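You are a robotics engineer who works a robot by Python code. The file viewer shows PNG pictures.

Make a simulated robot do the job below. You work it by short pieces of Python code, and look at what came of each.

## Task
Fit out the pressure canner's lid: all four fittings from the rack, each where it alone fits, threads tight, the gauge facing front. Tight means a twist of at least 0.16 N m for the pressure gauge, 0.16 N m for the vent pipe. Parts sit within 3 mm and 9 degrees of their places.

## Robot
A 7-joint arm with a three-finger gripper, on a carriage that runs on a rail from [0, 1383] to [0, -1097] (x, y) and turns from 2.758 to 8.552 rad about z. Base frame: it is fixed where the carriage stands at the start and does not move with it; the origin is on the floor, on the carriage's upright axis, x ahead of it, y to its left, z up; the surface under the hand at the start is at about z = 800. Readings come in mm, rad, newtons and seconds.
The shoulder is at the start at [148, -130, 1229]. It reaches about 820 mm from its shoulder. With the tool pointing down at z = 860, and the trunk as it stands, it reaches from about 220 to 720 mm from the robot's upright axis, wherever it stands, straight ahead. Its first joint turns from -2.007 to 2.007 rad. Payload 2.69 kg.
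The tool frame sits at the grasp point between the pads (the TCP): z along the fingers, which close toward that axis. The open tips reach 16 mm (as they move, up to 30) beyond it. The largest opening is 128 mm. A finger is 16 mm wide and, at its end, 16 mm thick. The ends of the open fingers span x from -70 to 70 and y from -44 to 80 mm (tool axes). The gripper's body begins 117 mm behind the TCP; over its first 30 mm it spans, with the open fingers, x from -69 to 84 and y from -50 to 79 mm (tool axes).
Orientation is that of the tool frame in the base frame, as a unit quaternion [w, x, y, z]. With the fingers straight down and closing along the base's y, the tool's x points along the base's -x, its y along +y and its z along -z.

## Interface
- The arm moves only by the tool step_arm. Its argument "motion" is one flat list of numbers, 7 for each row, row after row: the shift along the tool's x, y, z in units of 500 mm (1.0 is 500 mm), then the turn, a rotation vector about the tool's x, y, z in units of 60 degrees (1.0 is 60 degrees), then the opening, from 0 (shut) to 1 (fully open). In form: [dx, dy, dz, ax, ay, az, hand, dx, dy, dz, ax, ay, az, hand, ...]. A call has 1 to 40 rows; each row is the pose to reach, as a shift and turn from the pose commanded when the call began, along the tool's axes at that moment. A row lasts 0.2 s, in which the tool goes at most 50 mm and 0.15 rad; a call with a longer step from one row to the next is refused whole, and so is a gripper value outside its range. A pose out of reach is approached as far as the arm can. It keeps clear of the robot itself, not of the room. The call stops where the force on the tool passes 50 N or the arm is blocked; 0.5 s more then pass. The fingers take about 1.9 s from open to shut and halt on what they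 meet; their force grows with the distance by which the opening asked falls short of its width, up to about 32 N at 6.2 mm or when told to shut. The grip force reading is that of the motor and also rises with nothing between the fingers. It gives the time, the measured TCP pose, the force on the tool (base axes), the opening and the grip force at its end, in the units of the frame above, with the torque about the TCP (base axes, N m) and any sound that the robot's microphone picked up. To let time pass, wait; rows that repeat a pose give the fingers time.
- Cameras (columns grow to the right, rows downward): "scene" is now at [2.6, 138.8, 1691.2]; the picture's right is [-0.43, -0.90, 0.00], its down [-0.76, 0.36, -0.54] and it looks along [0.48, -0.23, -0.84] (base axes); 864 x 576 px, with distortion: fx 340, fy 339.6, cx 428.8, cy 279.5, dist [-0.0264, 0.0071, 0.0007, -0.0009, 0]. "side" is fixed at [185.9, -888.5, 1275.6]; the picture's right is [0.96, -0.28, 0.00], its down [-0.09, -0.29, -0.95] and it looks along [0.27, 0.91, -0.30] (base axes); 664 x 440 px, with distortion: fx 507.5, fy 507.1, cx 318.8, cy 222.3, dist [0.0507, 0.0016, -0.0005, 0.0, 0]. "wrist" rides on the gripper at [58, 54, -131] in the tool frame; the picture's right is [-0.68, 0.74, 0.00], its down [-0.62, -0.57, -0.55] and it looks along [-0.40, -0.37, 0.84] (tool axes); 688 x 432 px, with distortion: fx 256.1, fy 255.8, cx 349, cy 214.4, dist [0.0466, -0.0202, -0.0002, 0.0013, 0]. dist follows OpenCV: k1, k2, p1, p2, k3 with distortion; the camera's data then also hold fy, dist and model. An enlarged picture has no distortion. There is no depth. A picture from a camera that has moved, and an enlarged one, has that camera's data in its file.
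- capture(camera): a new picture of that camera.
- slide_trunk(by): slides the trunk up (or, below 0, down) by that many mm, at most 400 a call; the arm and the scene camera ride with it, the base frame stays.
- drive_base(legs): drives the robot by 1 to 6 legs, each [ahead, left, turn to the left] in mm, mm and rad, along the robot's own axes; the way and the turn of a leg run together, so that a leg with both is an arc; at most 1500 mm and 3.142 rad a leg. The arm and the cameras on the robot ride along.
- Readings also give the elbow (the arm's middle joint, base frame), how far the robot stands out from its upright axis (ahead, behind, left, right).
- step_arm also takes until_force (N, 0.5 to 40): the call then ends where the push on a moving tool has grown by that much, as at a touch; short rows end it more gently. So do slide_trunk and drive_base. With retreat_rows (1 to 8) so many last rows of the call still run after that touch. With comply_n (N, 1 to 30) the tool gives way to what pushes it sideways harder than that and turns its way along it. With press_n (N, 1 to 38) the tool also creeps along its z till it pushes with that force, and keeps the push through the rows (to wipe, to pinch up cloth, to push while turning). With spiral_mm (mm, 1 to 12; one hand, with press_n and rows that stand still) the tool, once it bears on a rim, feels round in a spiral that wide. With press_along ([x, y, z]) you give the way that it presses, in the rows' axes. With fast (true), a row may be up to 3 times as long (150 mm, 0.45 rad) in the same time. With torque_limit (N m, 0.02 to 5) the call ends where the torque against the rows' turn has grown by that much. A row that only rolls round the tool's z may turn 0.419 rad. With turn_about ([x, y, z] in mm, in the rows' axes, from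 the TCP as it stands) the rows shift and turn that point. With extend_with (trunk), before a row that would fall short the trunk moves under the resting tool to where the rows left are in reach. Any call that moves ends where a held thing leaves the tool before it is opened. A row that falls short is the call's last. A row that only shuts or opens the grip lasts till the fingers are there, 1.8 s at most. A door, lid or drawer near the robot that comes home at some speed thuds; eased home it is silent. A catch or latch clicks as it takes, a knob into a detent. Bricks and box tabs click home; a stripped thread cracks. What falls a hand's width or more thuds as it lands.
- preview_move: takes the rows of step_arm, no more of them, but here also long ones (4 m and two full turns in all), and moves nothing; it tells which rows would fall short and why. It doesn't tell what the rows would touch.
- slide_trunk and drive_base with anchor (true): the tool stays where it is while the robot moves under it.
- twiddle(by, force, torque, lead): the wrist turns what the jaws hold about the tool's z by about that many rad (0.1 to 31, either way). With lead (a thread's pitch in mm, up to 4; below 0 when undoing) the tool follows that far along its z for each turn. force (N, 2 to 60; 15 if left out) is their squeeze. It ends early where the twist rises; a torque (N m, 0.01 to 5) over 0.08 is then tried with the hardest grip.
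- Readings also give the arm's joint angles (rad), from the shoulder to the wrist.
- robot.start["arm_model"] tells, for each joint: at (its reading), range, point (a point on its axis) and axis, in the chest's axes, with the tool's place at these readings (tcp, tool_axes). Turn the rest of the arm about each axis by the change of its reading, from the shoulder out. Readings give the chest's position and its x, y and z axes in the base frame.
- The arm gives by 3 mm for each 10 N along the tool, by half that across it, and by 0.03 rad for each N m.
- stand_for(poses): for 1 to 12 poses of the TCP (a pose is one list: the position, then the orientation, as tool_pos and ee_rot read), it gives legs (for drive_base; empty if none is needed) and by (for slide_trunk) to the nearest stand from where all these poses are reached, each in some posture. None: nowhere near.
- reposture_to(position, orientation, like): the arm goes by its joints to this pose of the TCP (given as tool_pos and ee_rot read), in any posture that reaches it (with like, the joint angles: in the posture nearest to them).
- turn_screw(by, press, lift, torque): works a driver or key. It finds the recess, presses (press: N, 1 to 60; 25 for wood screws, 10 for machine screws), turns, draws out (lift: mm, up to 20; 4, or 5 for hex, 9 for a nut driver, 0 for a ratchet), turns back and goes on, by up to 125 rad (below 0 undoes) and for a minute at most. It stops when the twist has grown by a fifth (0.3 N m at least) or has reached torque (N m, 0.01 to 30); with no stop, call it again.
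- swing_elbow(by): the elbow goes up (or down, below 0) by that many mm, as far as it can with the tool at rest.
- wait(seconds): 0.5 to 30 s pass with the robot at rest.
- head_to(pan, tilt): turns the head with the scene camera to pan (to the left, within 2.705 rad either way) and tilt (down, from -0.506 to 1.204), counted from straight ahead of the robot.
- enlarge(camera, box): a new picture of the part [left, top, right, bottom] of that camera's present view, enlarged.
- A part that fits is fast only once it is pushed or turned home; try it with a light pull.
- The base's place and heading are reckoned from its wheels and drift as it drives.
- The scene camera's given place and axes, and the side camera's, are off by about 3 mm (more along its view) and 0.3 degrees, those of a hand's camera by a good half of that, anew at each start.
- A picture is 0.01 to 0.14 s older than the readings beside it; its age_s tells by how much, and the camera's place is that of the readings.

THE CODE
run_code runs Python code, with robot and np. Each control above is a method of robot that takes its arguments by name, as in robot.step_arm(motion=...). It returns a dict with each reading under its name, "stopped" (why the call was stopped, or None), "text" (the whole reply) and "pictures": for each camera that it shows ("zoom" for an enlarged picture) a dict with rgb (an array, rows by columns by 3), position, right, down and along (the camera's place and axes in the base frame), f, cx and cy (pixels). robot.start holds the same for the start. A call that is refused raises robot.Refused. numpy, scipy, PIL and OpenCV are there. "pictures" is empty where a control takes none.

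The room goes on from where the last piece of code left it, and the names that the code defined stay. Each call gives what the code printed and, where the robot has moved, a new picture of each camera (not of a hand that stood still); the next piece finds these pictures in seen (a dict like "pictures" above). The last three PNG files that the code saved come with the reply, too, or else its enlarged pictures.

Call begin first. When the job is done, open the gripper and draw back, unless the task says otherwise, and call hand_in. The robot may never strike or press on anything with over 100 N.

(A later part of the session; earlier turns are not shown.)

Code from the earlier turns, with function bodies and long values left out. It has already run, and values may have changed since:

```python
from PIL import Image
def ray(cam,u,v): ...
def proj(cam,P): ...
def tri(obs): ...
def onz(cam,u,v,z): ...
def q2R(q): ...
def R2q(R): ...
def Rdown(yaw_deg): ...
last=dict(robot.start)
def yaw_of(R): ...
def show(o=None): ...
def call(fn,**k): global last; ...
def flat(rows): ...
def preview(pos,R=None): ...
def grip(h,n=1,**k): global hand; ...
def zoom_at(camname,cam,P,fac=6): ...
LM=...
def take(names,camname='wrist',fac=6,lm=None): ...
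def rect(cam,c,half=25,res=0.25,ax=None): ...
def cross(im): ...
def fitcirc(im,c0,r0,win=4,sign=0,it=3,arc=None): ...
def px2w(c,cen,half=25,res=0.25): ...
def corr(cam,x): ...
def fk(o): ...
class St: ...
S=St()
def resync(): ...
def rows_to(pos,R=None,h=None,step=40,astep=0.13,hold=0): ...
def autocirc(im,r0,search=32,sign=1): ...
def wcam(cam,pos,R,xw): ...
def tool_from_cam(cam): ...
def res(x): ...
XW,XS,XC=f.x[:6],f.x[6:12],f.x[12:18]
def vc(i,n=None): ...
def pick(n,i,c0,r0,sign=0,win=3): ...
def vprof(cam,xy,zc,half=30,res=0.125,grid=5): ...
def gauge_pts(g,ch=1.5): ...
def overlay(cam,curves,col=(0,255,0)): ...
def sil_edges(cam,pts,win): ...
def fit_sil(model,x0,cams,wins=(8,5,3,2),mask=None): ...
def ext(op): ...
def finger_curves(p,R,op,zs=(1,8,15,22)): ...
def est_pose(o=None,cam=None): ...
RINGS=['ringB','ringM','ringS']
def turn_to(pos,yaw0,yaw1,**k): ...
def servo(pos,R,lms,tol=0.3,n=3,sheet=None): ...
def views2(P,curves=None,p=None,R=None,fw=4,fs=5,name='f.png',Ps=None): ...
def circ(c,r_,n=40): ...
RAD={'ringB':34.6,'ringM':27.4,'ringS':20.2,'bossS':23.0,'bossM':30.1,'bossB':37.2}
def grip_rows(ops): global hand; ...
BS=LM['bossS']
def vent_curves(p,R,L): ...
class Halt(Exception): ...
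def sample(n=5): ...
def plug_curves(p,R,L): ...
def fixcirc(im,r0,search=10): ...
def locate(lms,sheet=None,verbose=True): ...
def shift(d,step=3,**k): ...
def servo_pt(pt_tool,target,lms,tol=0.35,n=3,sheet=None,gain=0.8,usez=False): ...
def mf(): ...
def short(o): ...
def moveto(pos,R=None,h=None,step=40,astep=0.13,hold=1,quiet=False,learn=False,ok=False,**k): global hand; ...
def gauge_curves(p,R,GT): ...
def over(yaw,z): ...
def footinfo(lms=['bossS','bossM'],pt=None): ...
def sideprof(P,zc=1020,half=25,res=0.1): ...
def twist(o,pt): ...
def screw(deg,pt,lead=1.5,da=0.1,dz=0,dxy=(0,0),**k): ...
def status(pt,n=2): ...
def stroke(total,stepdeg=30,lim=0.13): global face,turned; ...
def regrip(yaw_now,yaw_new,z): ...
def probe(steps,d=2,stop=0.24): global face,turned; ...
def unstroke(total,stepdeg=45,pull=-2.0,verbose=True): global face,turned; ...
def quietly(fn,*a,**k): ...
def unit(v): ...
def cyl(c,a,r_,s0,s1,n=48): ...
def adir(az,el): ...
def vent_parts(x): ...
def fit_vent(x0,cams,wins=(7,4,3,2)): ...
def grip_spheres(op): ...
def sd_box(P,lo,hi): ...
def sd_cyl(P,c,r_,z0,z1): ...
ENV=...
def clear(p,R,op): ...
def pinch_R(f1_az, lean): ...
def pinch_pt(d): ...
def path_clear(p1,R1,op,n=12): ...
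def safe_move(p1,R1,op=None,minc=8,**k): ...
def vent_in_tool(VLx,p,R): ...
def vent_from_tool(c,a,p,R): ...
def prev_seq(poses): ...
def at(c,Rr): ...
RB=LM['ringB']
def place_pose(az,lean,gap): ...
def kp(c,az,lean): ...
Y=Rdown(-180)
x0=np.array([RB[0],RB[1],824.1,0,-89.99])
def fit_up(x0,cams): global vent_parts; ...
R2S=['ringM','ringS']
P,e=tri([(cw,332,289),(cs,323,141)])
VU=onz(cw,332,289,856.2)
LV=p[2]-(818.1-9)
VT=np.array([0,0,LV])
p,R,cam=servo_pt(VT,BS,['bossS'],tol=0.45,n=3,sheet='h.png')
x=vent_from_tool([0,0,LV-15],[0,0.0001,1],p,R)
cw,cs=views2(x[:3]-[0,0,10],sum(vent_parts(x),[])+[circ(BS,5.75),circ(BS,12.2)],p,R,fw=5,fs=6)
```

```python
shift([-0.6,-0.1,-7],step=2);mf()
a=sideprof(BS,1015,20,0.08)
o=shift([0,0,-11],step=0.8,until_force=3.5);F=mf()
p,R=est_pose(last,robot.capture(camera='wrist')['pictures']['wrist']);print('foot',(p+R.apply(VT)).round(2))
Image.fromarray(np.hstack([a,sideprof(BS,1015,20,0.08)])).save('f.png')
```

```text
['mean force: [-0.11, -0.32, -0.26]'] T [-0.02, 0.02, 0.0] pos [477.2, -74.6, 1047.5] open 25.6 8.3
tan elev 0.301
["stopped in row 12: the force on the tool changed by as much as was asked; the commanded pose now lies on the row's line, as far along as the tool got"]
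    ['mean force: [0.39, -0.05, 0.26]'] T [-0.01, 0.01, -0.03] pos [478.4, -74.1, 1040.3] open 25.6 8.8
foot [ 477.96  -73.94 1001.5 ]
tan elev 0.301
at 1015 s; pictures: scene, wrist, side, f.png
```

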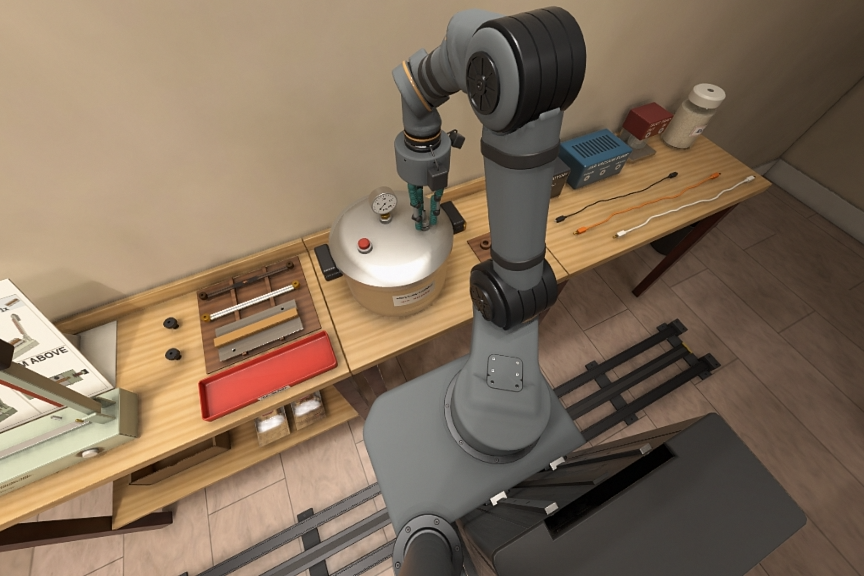

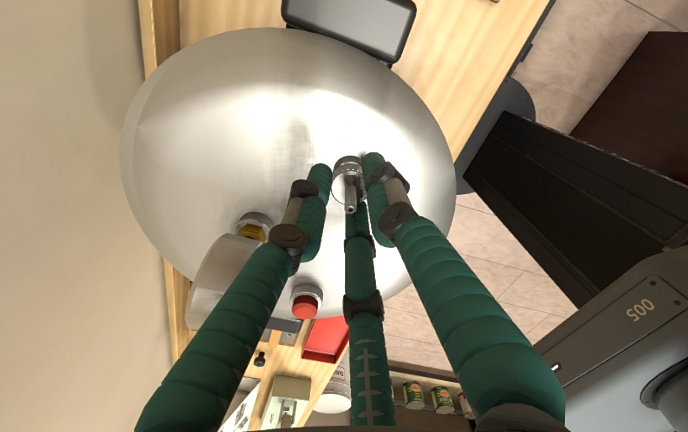

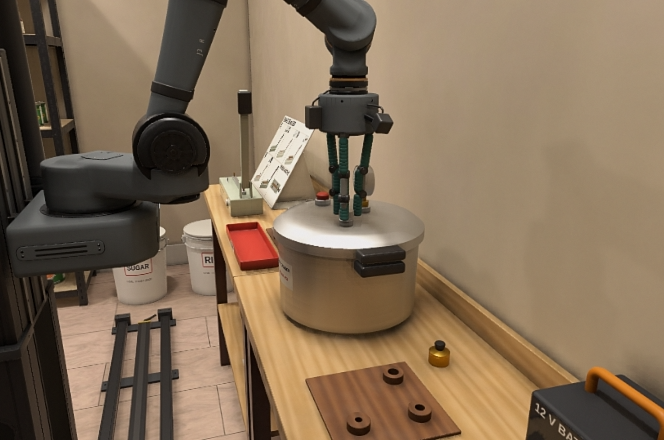

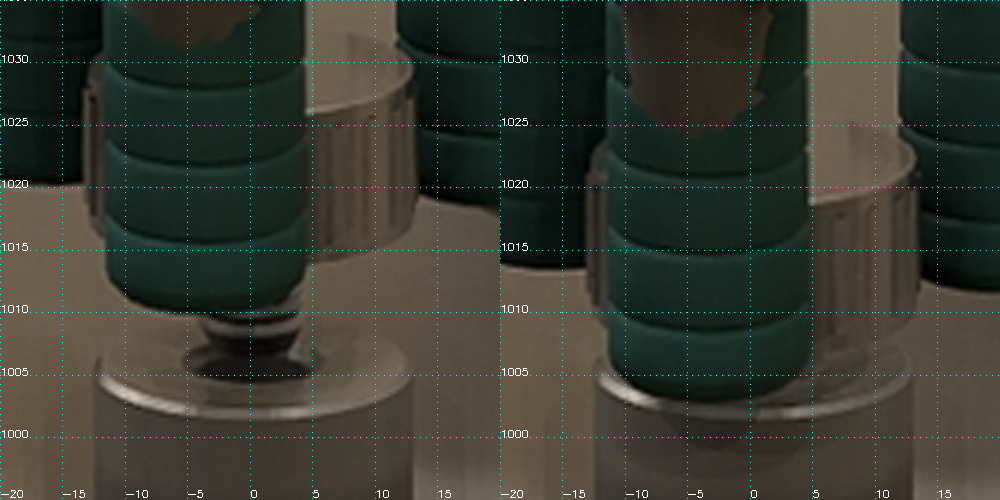

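```python
Z0=np.zeros(3)
for k in range(4):
    shift([0,0,-0.9]);F,tw=status(Z0)
    if F[2]>1.5: break
vturn=0
def vstroke(total,stepdeg=40,lim=0.12,push=1.5):
    global vturn
    F,tw=status(Z0,1);done=0
    while done<total-0.5:
        d=min(stepdeg,total-done);y0=yaw_of(q2R(last['ee_rot']))
        o=screw(d,Z0,torque_limit=lim,dxy=F[:2]*0.08,dz=np.clip((push-F[2])*0.2,-.5,.5));F,tw=status(Z0)
        dd=(y0-yaw_of(q2R(last['ee_rot']))+90)%360-90
        done+=dd;vturn+=dd
        if o['stopped'] or tw>0.09: print('rise; turned',vturn);return False
    return True
ok=vstroke(330,push=2.0);print(vturn)
shift([0,0,2.2],step=0.6);F,tw=status(Z0)
shift([0,0,-np.clip(-F[2]*0.28,0,2)]);F,tw=status(Z0)
Image.fromarray(sideprof(BS,1015,20,0.08)).save('f.png')
```

```text
yaw 150.2 z 1040.3 F [0.1 0.2 3. ] twist [ 0.   -0.01  0.01] Txy [0.02, -0.01] open 25.6 8.2 j7 -2.868
yaw 150.2 z 1040.3 F [-0.  -0.1  2.6] twist [0.01 0.  ] Txy [0.03, 0.0] open 25.6 7.9 j7 -2.868
yaw 110.2 z 1040.1 F [1.3 2.5 0. ] twist [ 0.08 -0.02 -0.04] Txy [0.06, -0.02] open 25.6 8.2 j7 -2.201
yaw 70.3 z 1039.9 F [1.3 1.  3. ] twist [ 0.02  0.02 -0.03] Txy [0.04, 0.01] open 25.6 7.6 j7 -1.552
yaw 30.3 z 1040.1 F [1.  0.9 2.9] twist [0.   0.03 0.02] Txy [0.02, 0.0] open 25.6 8.3 j7 -0.901
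yaw -9.8 z 1040.0 F [0.3 0.4 0.8] twist [ 0.01 -0.01 -0.03] Txy [-0.01, 0.03] open 25.6 8.2 j7 -0.26
yaw -50.1 z 1039.8 F [ 0.2 -0.1  2.6] twist [-0.01  0.04  0.01] Txy [-0.02, 0.03] open 25.6 8.1 j7 0.38
yaw -89.9 z 1039.6 F [0.4 0.2 2.6] twist [ 0.03 -0.01  0.01] Txy [-0.02, 0.02] open 25.6 7.9 j7 1.014
yaw -130.0 z 1039.9 F [0.2 0.1 2.8] twist [ 0.06 -0.02 -0.01] Txy [-0.02, 0.01] open 25.6 8.2 j7 1.653
yaw -170.0 z 1039.7 F [ 0.3 -0.4  3. ] twist [ 0.01  0.01 -0.04] Txy [0.01, 0.02] open 25.6 7.7 j7 2.299
yaw -179.7 z 1039.7 F [ 0.2 -0.   2.9] twist [ 0.   -0.02  0.04] Txy [0.01, 0.01] open 25.6 8.5 j7 2.457
329.85962328067194
yaw -179.5 z 1039.7 F [-0.9  0.2 -6.4] twist [-0.02 -0.03 -0.01] Txy [0.0, 0.02] open 25.6 8.0 j7 2.452
yaw -179.5 z 1039.7 F [-0.5  0.2 -0.2] twist [-0.04 -0.01 -0.04] Txy [-0.01, 0.03] open 25.6 8.4 j7 2.452
tan elev 0.301
at 1045 s; pictures: scene, wrist, side, f.png
```

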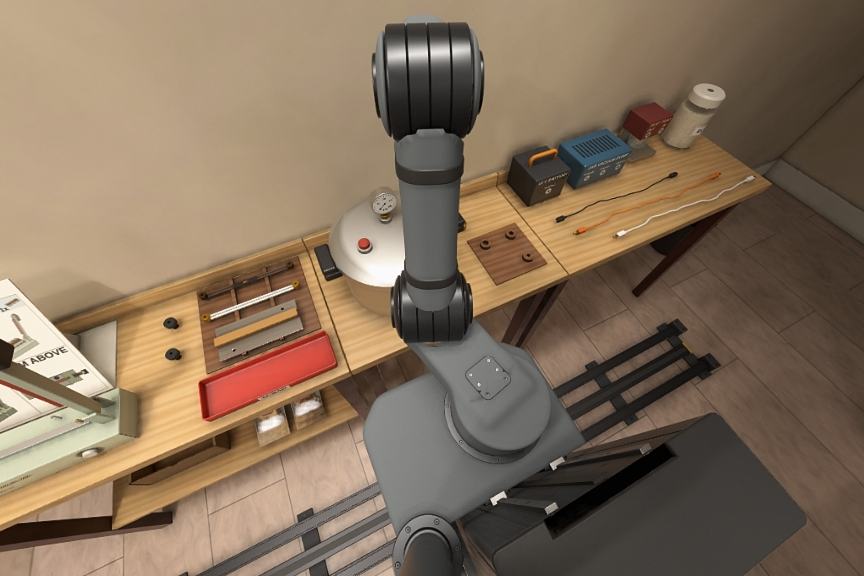

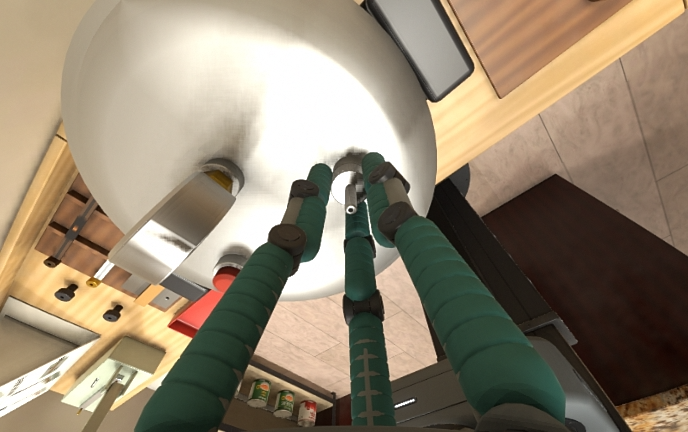

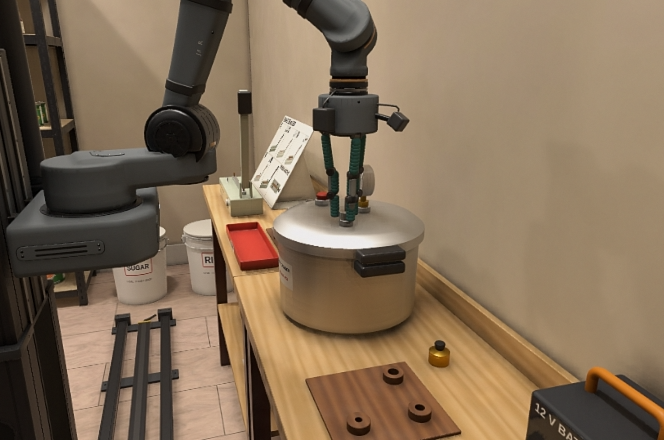

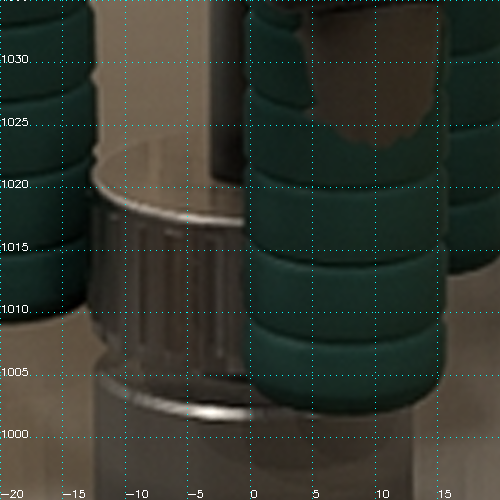

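```python
def vregrip(yaw0,yaw1,z,op=23.6):
    grip_rows([29,33,37,37]);resync()
    n=int(np.ceil(abs(yaw1-yaw0)/110))
    for i in range(1,n+1): moveto([BS[0],BS[1],z],Rdown(yaw0+(yaw1-yaw0)*i/n),quiet=True,learn=True)
    call('wait',seconds=0.5);p,R=est_pose(last,robot.capture(camera='wrist')['pictures']['wrist'])
    e=np.array([BS[0],BS[1],z])-p-R.apply([0,0,25])*[1,1,0];print('err',e.round(1))
    if np.linalg.norm(e[:2])>0.9 or abs(e[2])>1: shift(e*0.7)
    grip_rows([32,29,27,25,op,op,op])
for k in range(2):
    quietly(vregrip,-180,140,1040)
    ok,L=quietly(vstroke,320,40,0.12,0.8);print('turned',vturn,ok)
    if not ok: print('\n'.join(L));break
Image.fromarray(sideprof(BS,1015,20,0.08)).save('f.png')
```

```text
t 1058.2 pos [477.4, -74.7, 1040.2] yaw 139.8 zax [ 0.004 -0.001 -1.   ] F [-0.7, -0.2, -0.3] T [0.03, -0.03, 0.02] open 25.7 gf 8.1 J [0.569, -0.606, 0.147, 2.063, -0.295, 1.087, -2.697] stop None
yaw 180.0 z 1039.0 F [ 0.2 -0.  -0. ] twist [ 0.03 -0.06 -0.03] Txy [0.01, 0.0] open 26.0 7.5 j7 2.449
turned 649.6191436517986 True
t 1094.6 pos [478.8, -74.4, 1040.5] yaw 139.9 zax [ 0.002 -0.001 -1.   ] F [-0.2, 0.1, 0.8] T [-0.01, -0.02, 0.01] open 25.8 gf 8.2 J [0.583, -0.625, 0.154, 2.053, -0.295, 1.094, -2.695] stop None
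yaw 179.8 z 1038.1 F [-0.4 -0.2 -0.3] twist [ 0.01 -0.04 -0.02] Txy [0.01, 0.02] open 25.8 7.5 j7 2.459
turned 969.7157048476677 True
tan elev 0.301
at 1117 s; pictures: scene, wrist, side, f.png
```

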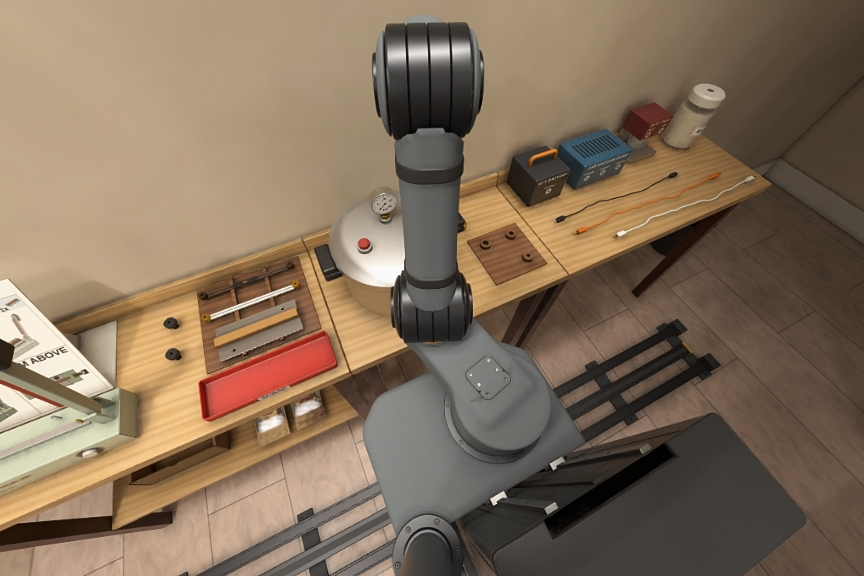

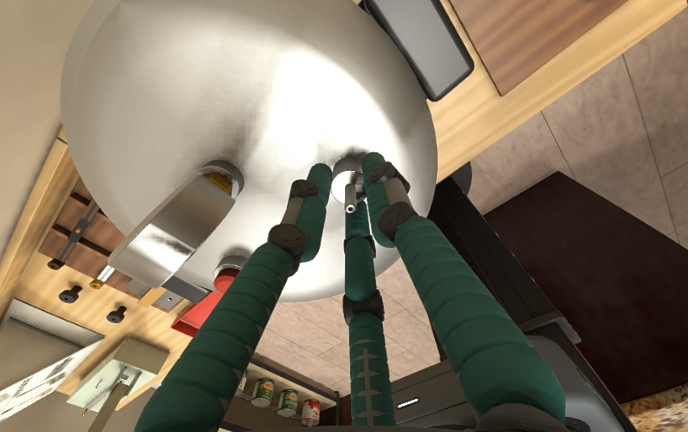

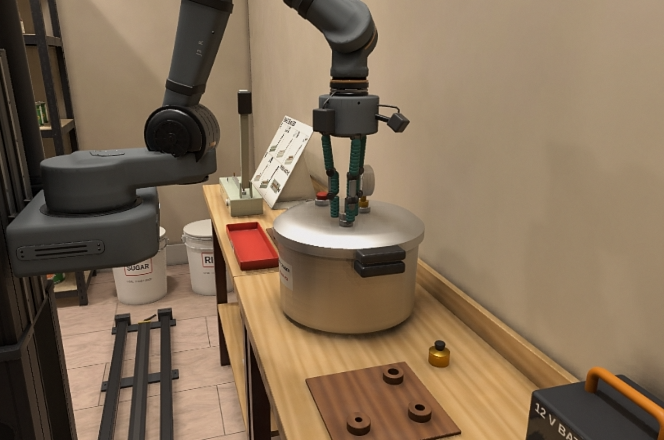

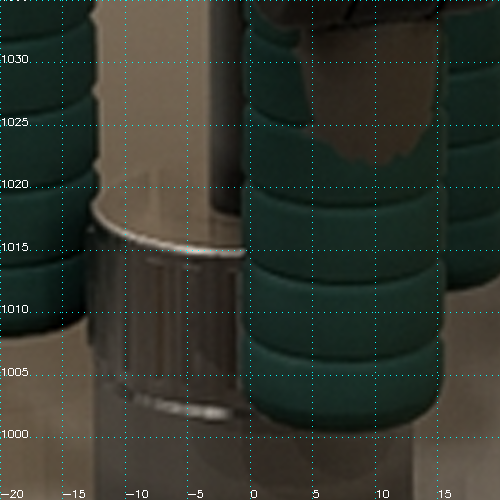

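```python
quietly(vregrip,-180,60,1039,23.0)
ok=vstroke(180,10,0.12,0.5);print('turned',vturn,ok)
def vprobe(steps,d=2,stop=0.24):
    global vturn
    F,tw=status(Z0,1)
    for k in range(steps):
        y0=yaw_of(q2R(last['ee_rot']))
        o=screw(d,Z0,dxy=F[:2]*0.08,dz=np.clip((0.0-F[2])*0.2,-.5,.5));F,tw=status(Z0,4)
        vturn+=(y0-yaw_of(q2R(last['ee_rot']))+90)%360-90
        print('     turned %.1f twist %.3f'%(vturn,tw))
        if tw>stop or o['stopped']: break
if not ok: vprobe(10,2,0.235)
```

```text
t 1129.0 pos [478.0, -73.8, 1039.7] yaw 60.0 zax [-0.004  0.002 -1.   ] F [-0.5, -2.3, -1.3] T [-0.09, 0.02, 0.01] open 25.4 gf 11.2 J [0.417, -0.377, 0.119, 2.103, -0.29, 1.08, -1.382] stop None
yaw 60.0 z 1039.7 F [-1.3 -2.2 -0. ] twist [0.01 0.04] Txy [-0.08, 0.01] open 25.4 11.8 j7 -1.382
yaw 49.9 z 1039.7 F [-0.2 -0.1  0.2] twist [0.02 0.03 0.04] Txy [0.02, -0.02] open 25.4 10.9 j7 -1.22
yaw 40.0 z 1039.7 F [-0.  -0.2  0. ] twist [0.05 0.03 0.03] Txy [0.01, 0.02] open 25.4 10.9 j7 -1.059
yaw 29.9 z 1039.6 F [-0.1  0.3  0.1] twist [ 0.03  0.   -0.01] Txy [-0.05, 0.03] open 25.4 11.4 j7 -0.895
yaw 20.1 z 1039.6 F [ 0.   0.2 -0.1] twist [-0.01 -0.06 -0.03] Txy [0.0, -0.05] open 25.4 10.8 j7 -0.738
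yaw 10.0 z 1039.5 F [0.2 0.3 0.1] twist [0.03 0.01 0.04] Txy [0.02, -0.03] open 25.4 11.5 j7 -0.574
yaw -0.0 z 1039.5 F [-0.1  0.   0.4] twist [ 0.05  0.01 -0.01] Txy [-0.01, 0.0] open 25.4 11.3 j7 -0.417
yaw -10.0 z 1039.5 F [-0.3  0.2  2.8] twist [0.03 0.04 0.  ] Txy [-0.01, -0.01] open 25.4 10.8 j7 -0.255
yaw -19.9 z 1039.5 F [-0.1  0.3 -0.2] twist [ 0.03  0.   -0.01] Txy [0.01, 0.0] open 25.4 11.5 j7 -0.098
yaw -30.0 z 1039.5 F [0. 0. 0.] twist [0.09 0.08 0.03] Txy [0.01, 0.0] open 25.4 11.2 j7 0.065
yaw -39.7 z 1039.5 F [ 0.1 -0.1 -0. ] twist [0.12 0.1  0.12] Txy [0.0, 0.01] open 25.4 11.2 j7 0.218
rise; turned 1069.448588717778
turned 1069.448588717778 False
yaw -39.7 z 1039.5 F [0.4 0.2 0.3] twist [0.12 0.08] Txy [0.02, -0.01] open 25.4 12.2 j7 0.218
yaw -41.6 z 1039.4 F [ 0.  -0.2  2.7] twist [0.14 0.12 0.15 0.11 0.11] Txy [-0.02, 0.0] open 25.4 11.4 j7 0.248
     turned 1071.3 twist 0.126
yaw -43.6 z 1039.4 F [ 0.1 -0.1  0. ] twist [0.16 0.12 0.18 0.13 0.15] Txy [-0.04, 0.01] open 25.4 11.4 j7 0.281
     turned 1073.3 twist 0.148
yaw -45.5 z 1039.4 F [0.  0.  0.1] twist [0.18 0.13 0.18 0.16 0.16] Txy [0.01, -0.02] open 25.4 11.3 j7 0.312
     turned 1075.3 twist 0.162
yaw -47.5 z 1039.4 F [-0.1 -0.  -0. ] twist [0.17 0.15 0.16 0.18 0.17] Txy [-0.01, -0.01] open 25.4 11.0 j7 0.344
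     turned 1077.3 twist 0.166
yaw -49.5 z 1039.4 F [-0.3  0.1 -0.1] twist [0.15 0.1  0.08 0.09 0.09] Txy [-0.02, -0.03] open 25.4 11.0 j7 0.377
     turned 1079.3 twist 0.102
yaw -51.7 z 1039.4 F [-0.   0.1 -0.1] twist [0.17 0.15 0.08 0.09 0.15] Txy [0.04, -0.02] open 25.4 10.7 j7 0.408
     turned 1081.4 twist 0.128
yaw -53.7 z 1039.4 F [-2.4  1.1 -0.2] twist [0.16 0.14 0.18 0.12 0.11] Txy [0.03, 0.04] open 25.4 11.8 j7 0.44
     turned 1083.5 twist 0.142
yaw -55.5 z 1039.4 F [-0.4  0.1  0.1] twist [0.2  0.14 0.16 0.15 0.15] Txy [0.01, 0.02] open 25.4 11.1 j7 0.468
     turned 1085.3 twist 0.160
yaw -57.6 z 1039.4 F [-0.  -0.2  0.1] twist [0.17 0.09 0.12 0.14 0.1 ] Txy [-0.01, 0.01] open 25.4 11.6 j7 0.501
     turned 1087.4 twist 0.124
yaw -59.7 z 1039.4 F [-0.  -0.1 -0. ] twist [0.16 0.12 0.13 0.13 0.1 ] Txy [0.0, 0.02] open 25.4 11.5 j7 0.532
     turned 1089.5 twist 0.128
at 1173 s; pictures: scene, wrist, side
```

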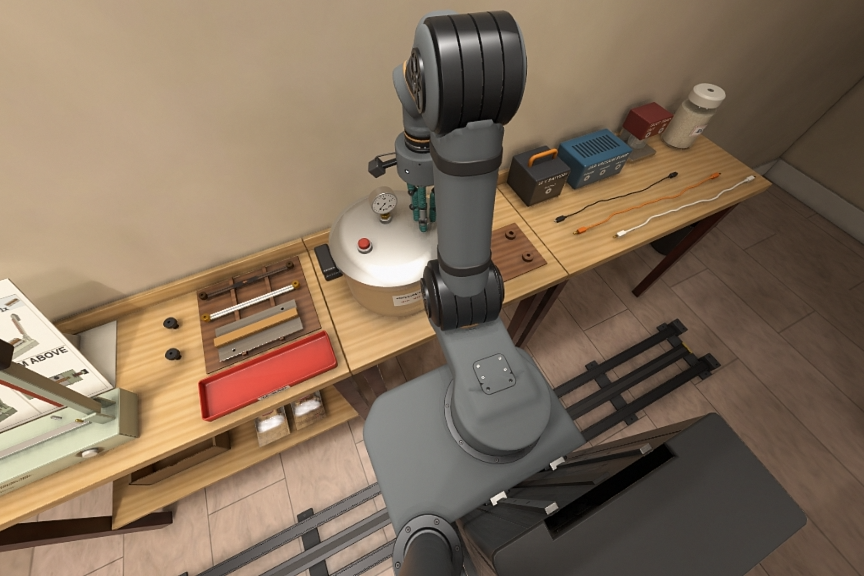

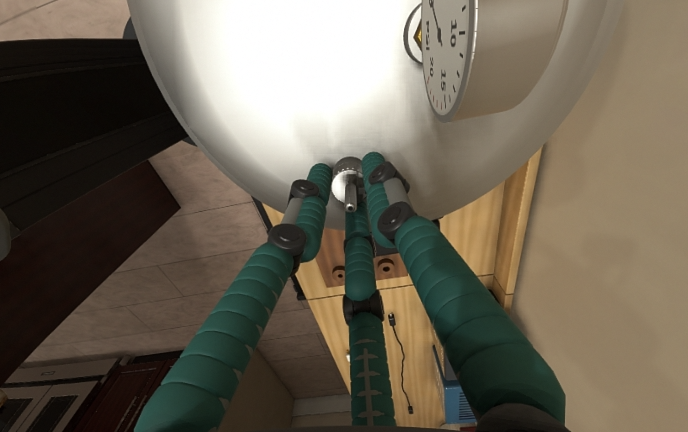

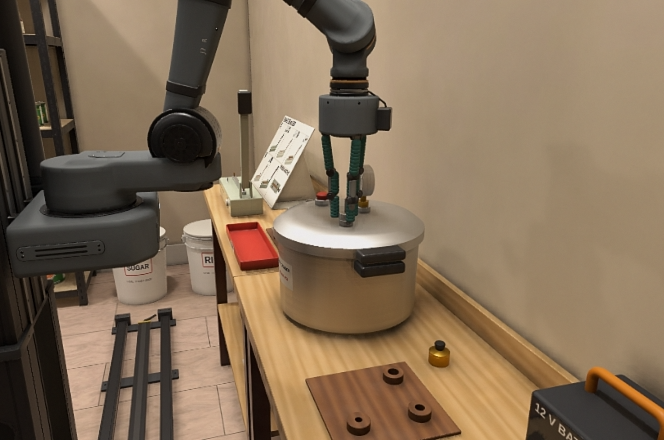

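```python
def knurl_pic():
    cam=robot.capture(camera='wrist')['pictures']['wrist']
    return robot.enlarge(camera='wrist',box=[349-57,180-36,349+57,180+36])['pictures']['zoom']['rgb'][60:330,200:500]
grip_rows([19.8,19.8,19.8]);F,tw=status(Z0,6)
ims=[knurl_pic()]
for k in range(8):
    y0=yaw_of(q2R(last['ee_rot']))
    o=screw(2,Z0,dxy=F[:2]*0.08,dz=np.clip((0.0-F[2])*0.2,-.5,.5));F,tw=status(Z0,6)
    vturn+=(y0-yaw_of(q2R(last['ee_rot']))+90)%360-90
    print('     turned %.1f twist %.3f'%(vturn,tw));ims.append(knurl_pic())
    if tw>0.235 or o['stopped']: break
while len(ims)%3: ims.append(ims[0]*0)
Image.fromarray(np.vstack([np.hstack(ims[i:i+3]) for i in range(0,len(ims),3)])).save('f.png')
```

```text
t 1173.8 pos [477.5, -75.7, 1039.4] yaw -59.7 zax [-0.003  0.002 -1.   ] F [-0.3, 0.3, 0.2] T [0.01, 0.04, 0.01] open 25.4 gf 24.2 J [0.108, 0.112, 0.098, 2.131, -0.284, 1.07, 0.531] stop None
yaw -59.7 z 1039.4 F [-0.  -0.  -0.2] twist [0.01 0.   0.02 0.03 0.02 0.05 0.04] Txy [-0.03, 0.02] open 25.4 24.6 j7 0.531
yaw -61.4 z 1039.4 F [-0.1  0.2 -0.1] twist [0.23 0.18 0.19 0.12 0.18 0.19 0.18] Txy [0.0, 0.03] open 25.4 23.8 j7 0.56
     turned 1091.2 twist 0.181
yaw -63.4 z 1039.4 F [-0.1 -0.1  0.2] twist [0.24 0.22 0.22 0.21 0.18 0.19 0.17] Txy [0.03, 0.0] open 25.4 24.7 j7 0.59
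     turned 1093.2 twist 0.204
yaw -65.8 z 1039.4 F [-0.  -0.1  0.1] twist [0.28 0.29 0.21 0.3  0.25 0.26 0.25] Txy [-0.02, -0.01] open 25.4 23.7 j7 0.625
     turned 1095.5 twist 0.263
at 1187 s; pictures: scene, wrist, side, f.png
```

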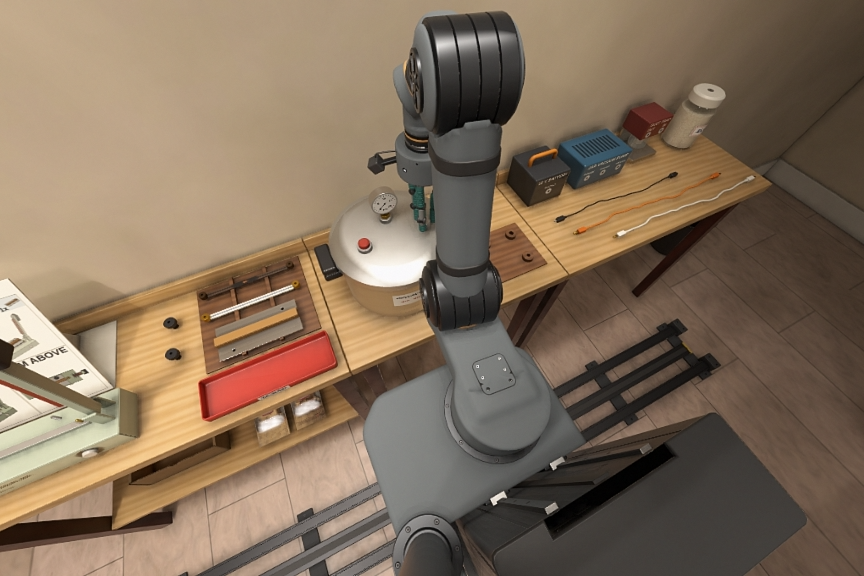

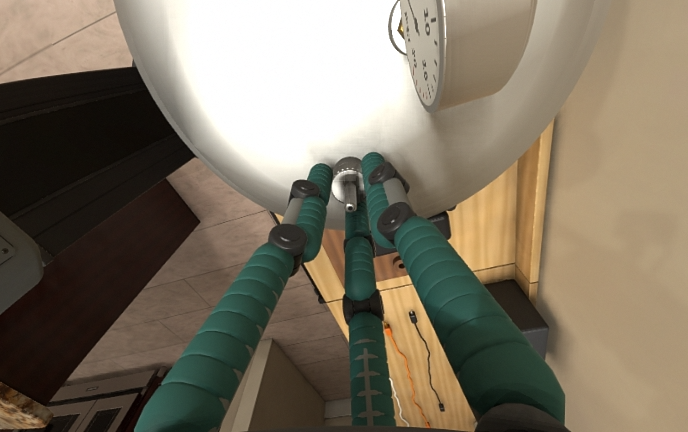

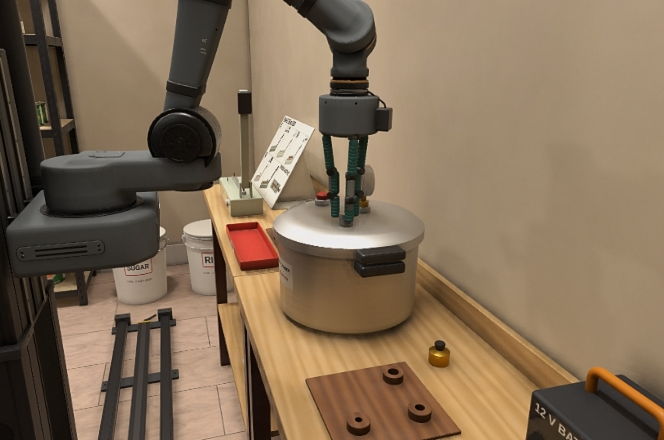

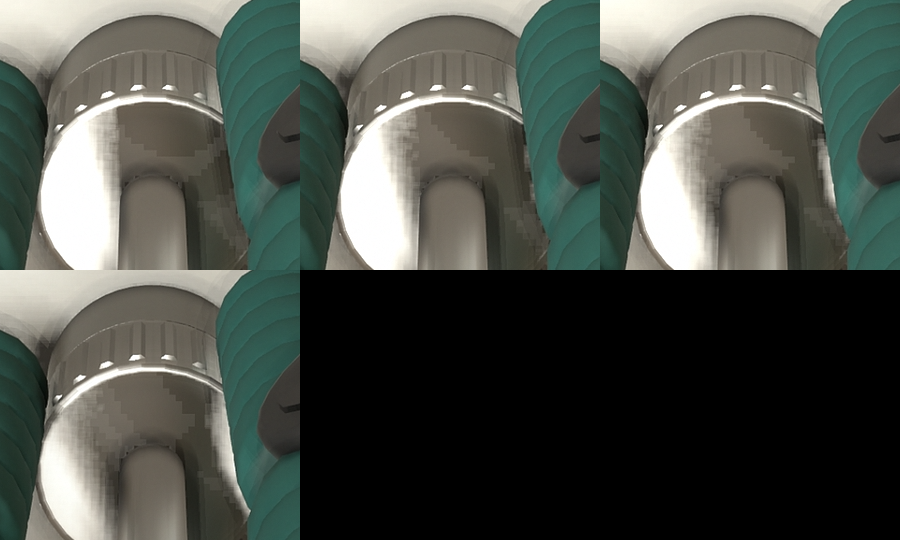

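```python
grip_rows([27,31,37,37]);resync()
moveto(S.p+[0,0,75],None,step=10,quiet=True);call('wait',seconds=0.5)
Image.fromarray(sideprof(BS,1022,30,0.1)).save('g.png')
W=LM['weight'];Y=Rdown(110)
safe_move([500,-250,1110],Rdown(20),48,quiet=True,learn=True)
safe_move([550,-270,1050],Y,48,quiet=True,learn=True)
print(clear([W[0],W[1],833],Y,48),prev_seq([([W[0],W[1],890],Y),([W[0],W[1],833],Y)]))
safe_move([W[0]-10,W[1]-10,960],Y,48,step=25,quiet=True,learn=True)
safe_move([W[0],W[1],885],Y,48,step=15,learn=True)
p,R,cam=servo_pt([0,0,70],W,RINGS,tol=0.6,n=2,sheet='h.png')
cw,cs=views2(W-[0,0,15],[circ(W,8),circ([W[0],W[1],820],17),circ([W[0],W[1],800],17)],p,R,fw=4,fs=5)
```

```text
t 1188.8 pos [477.4, -75.8, 1039.4] yaw -66.2 zax [-0.002  0.004 -1.   ] F [-1.0, -0.4, -0.9] T [0.03, 0.01, 0.01] open 36.8 gf 0.0 J [0.091, 0.14, 0.099, 2.129, -0.283, 1.073, 0.63] stop None
tan elev 0.293
path clearance (27.0, 'gauge', np.float64(0.0))
path clearance (54.2, 'wall', np.float64(1.0))
[('table', 2.7), ('weight', 6.8), ('plate', 19.5), ('wall', 20.8), ('handle', 21.2)] every row is in reach
path clearance (30.8, 'wall', np.float64(1.0))
path clearance (20.8, 'wall', np.float64(1.0))
t 1200.4 pos [583.7, -241.6, 884.6] yaw 109.8 zax [ 0. -0. -1.] F [-0.9, -0.1, -0.2] T [-0.02, -0.02, 0.03] open 48.0 gf 0.0 J [0.726, -0.401, 0.869, 1.508, -0.236, 0.89, -2.477] stop None
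locate [('ringB', np.float64(0.96))] pos [ 582.81 -241.16  885.  ] yaw 109.92 zax [ 0.0001 -0.0014 -1.    ] corr [-0.5  0.1  0.2  0.   0.4 -0.2] res 0.2
  point err [ 0.58 -0.84  0.  ]
locate [('ringB', np.float64(0.96))] pos [ 583.45 -241.49  885.02] yaw 109.96 zax [ 0.0013 -0.0009 -1.    ] corr [-0.1  0.   0.   0.   0.1 -0. ] res 0.0
  point err [-0.14 -0.55  0.  ]
at 1202 s; pictures: scene, wrist, side, g.png, h.png, f.png
```

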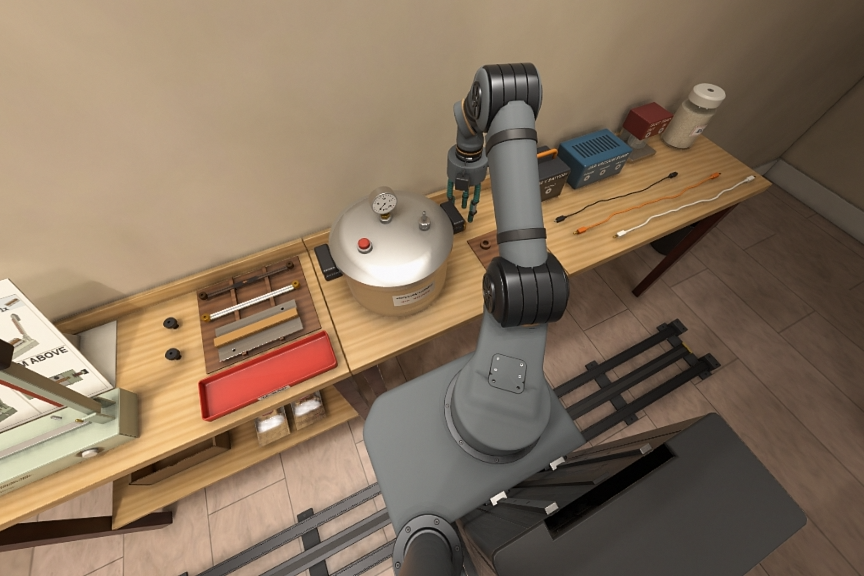

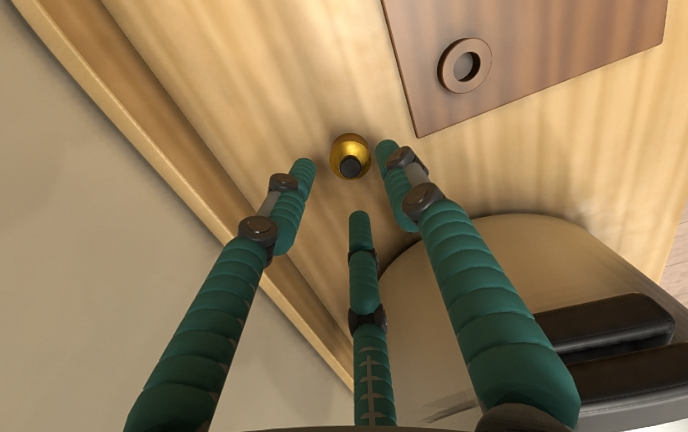

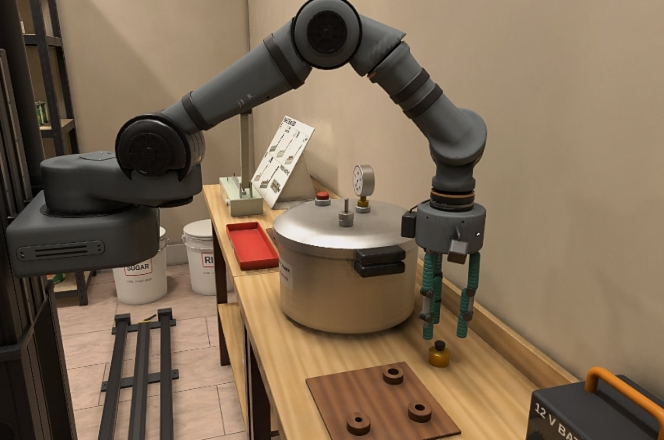

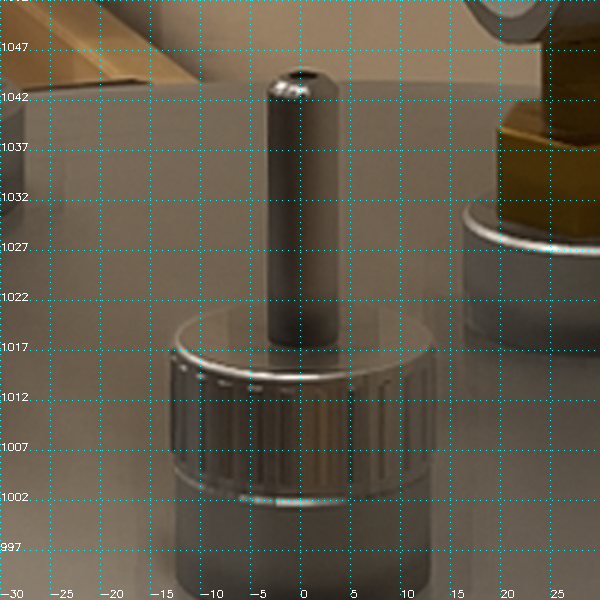

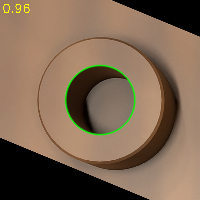

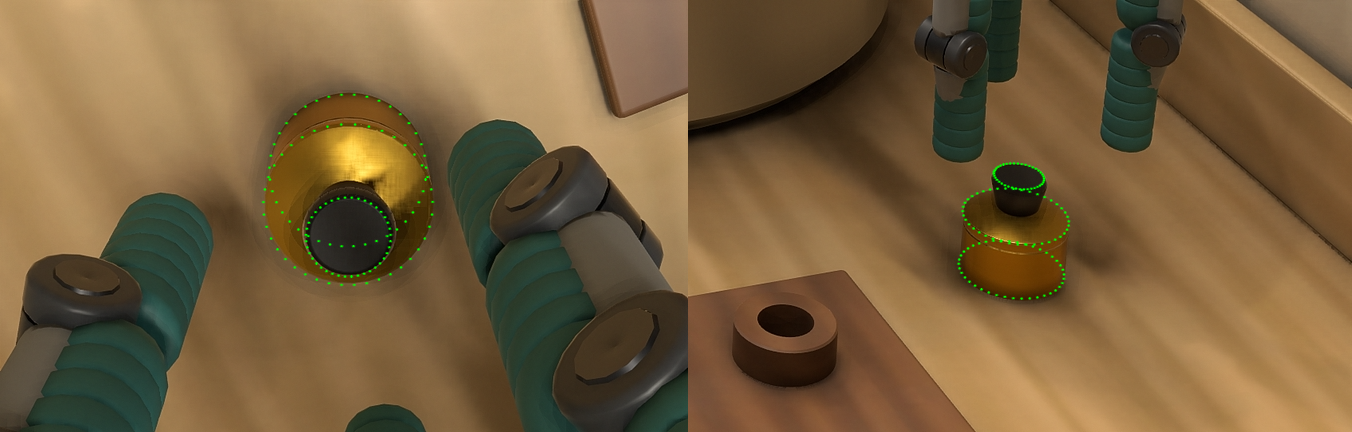

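```python
shift([0,-0.4,-40],step=7,until_force=3)
shift([0,0,-11.5],step=2,until_force=3)
p,R,cam=servo_pt([0,0,20],W,RINGS,tol=0.9,n=1)
grip_rows([42,38,36,34.5,33,31.5,31.5,31.5]);mf()
p,R,cam=locate(RINGS);LW=p[2]-800;print(LW)
shift([0,0,15],step=3);mf();call('wait',seconds=3);mf()
p,R,cam=locate(RINGS)
def wcurves(p,R): return [p+R.apply(circ([0,0,LW-z],r_,30)) for z,r_ in [(34.9,8),(20,17),(0,17)]]
cw,cs=views2(p+R.apply([0,0,15]),wcurves(p,R),p,R,fw=4,fs=5)
```

```text
locate [('ringB', np.float64(0.96))] pos [ 583.24 -242.15  834.33] yaw 109.97 zax [ 0.0008 -0.0006 -1.    ] corr [-0.2 -0.1  0.1 -0.   0.1 -0. ] res 0.1
  point err [0.14 0.06 0.  ]
t 1208.3 pos [583.5, -243.0, 833.7] yaw 109.8 zax [ 0. -0. -1.] F [-0.6, -0.9, 0.1] T [0.01, 0.03, -0.02] open 34.0 gf 11.3 J [0.726, -0.398, 0.993, 1.496, -0.197, 0.757, -2.442] stop None
    ['mean force: [0.03, 0.19, 0.01]'] T [-0.03, -0.02, 0.0] pos [583.5, -243.0, 833.7] open 34.0 11.6
locate [('ringB', np.float64(0.96))] pos [ 583.19 -242.17  834.23] yaw 109.87 zax [-0.0001  0.0001 -1.    ] corr [-0.2 -0.1  0.1 -0.   0.1  0. ] res 0.1
34.22999696576426
    ['mean force: [0.13, -0.22, -1.45]'] T [-0.02, 0.02, 0.01] pos [583.7, -243.5, 847.3] open 34.0 11.4
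    ['mean force: [-0.02, -0.33, -1.52]'] T [0.01, -0.01, -0.03] pos [583.7, -243.5, 847.3] open 34.0 11.2
locate [('ringB', np.float64(0.96))] pos [ 583.48 -242.31  848.48] yaw 109.93 zax [ 0.     -0.0004 -1.    ] corr [-0.4  0.3  0.2  0.   0.3 -0.3] res 0.2
at 1214 s; pictures: scene, wrist, side, f.png
```

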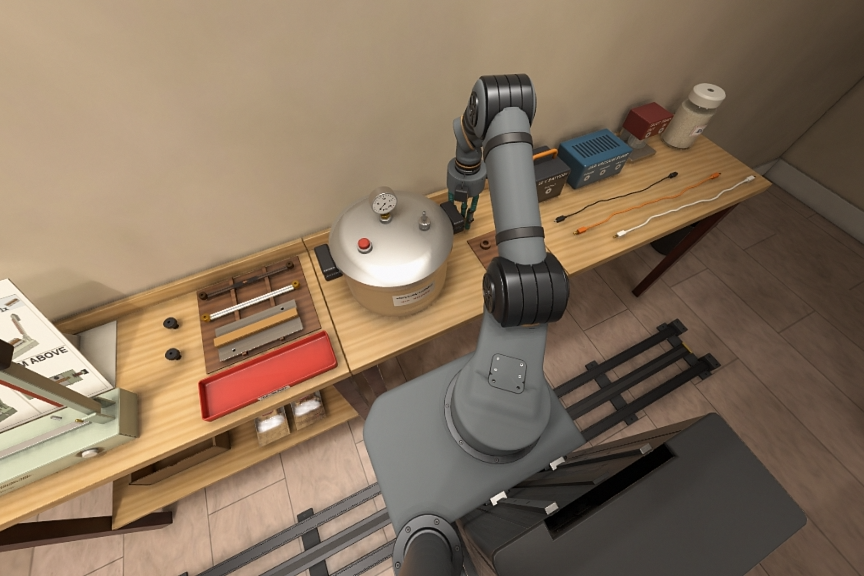

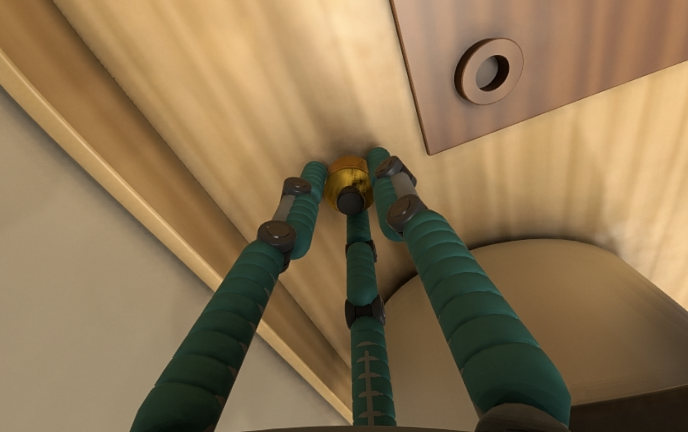

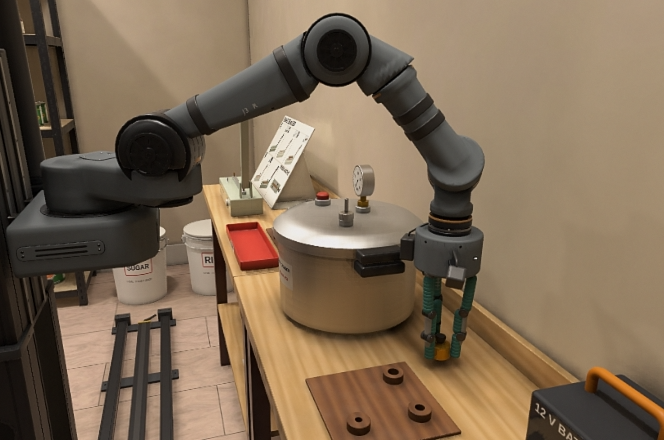

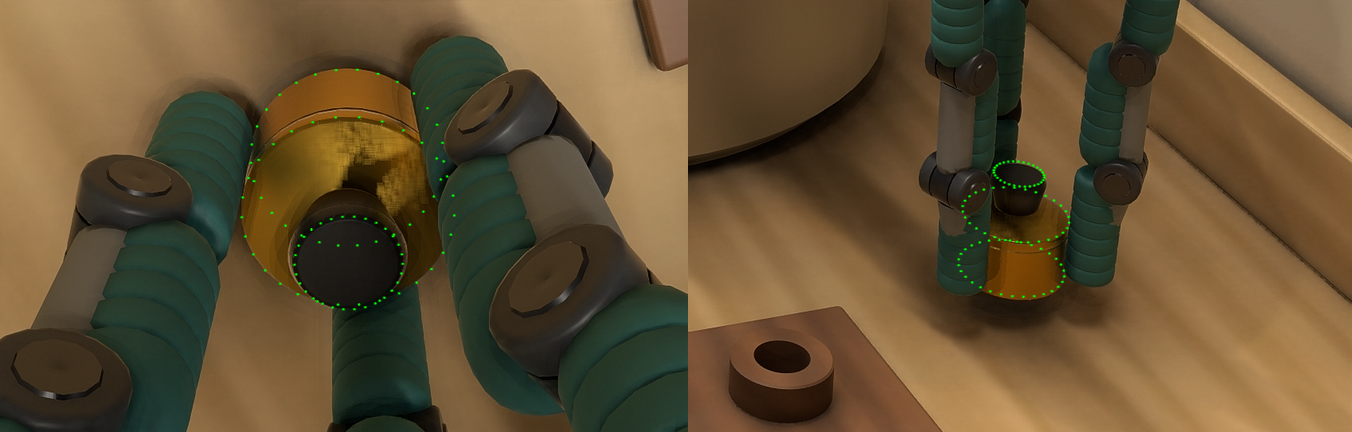

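```python
del ENV['weight']
ENV['vent']=lambda P:sd_cyl(P,BS,3.7,1000,1044)
safe_move([570,-260,930],Y,step=15,quiet=True,learn=True)
safe_move([530,-270,1110],Rdown(70),step=18,astep=0.1,quiet=True,learn=True)
Y=Rdown(10)
safe_move([BS[0],BS[1],1115],Y,step=15,astep=0.1,quiet=True,learn=True)
safe_move([BS[0],BS[1],1087],Y,step=6,learn=True)
LM['knurl']=np.array([BS[0],BS[1],1018.]);RAD['knurl']=12.4*4
WT=np.array([0,0,LW])
p,R,cam=servo_pt(WT,BS,RINGS,tol=0.45,n=3,sheet='h.png')
cw,cs=views2(p+R.apply([0,0,45]),wcurves(p,R)+[circ(LM['knurl'],12.4),circ([BS[0],BS[1],1044],2.5,12)],p,R,fw=5,fs=6)
Image.fromarray(sideprof(BS,1045,25,0.1)).save('g.png')
```

```text
path clearance (18.3, 'table', np.float64(0.0))
path clearance (34.9, 'wall', np.float64(0.0))
path clearance (40.2, 'vent', np.float64(0.82))
path clearance (18.5, 'vent', np.float64(1.0))
t 1223.3 pos [478.7, -73.5, 1086.2] yaw 9.9 zax [-0.002 -0.    -1.   ] F [0.4, 0.1, -1.1] T [-0.01, 0.02, 0.02] open 33.4 gf 10.4 J [0.335, -0.251, 0.04, 1.986, -0.368, 1.318, -0.627] stop None
locate [('ringB', np.float64(0.99)), ('ringM', np.float64(1.0)), ('ringS', np.float64(1.0))] pos [ 477.95  -74.01 1086.65] yaw 9.91 zax [-0.0018 -0.0005 -1.    ] corr [ 0.  -0.1  0.1 -0.4 -0.   0.9] res 0.5
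  point err [-0.2  -0.21  0.  ]
tan elev 0.266
at 1224 s; pictures: scene, wrist, side, h.png, f.png, g.png
```

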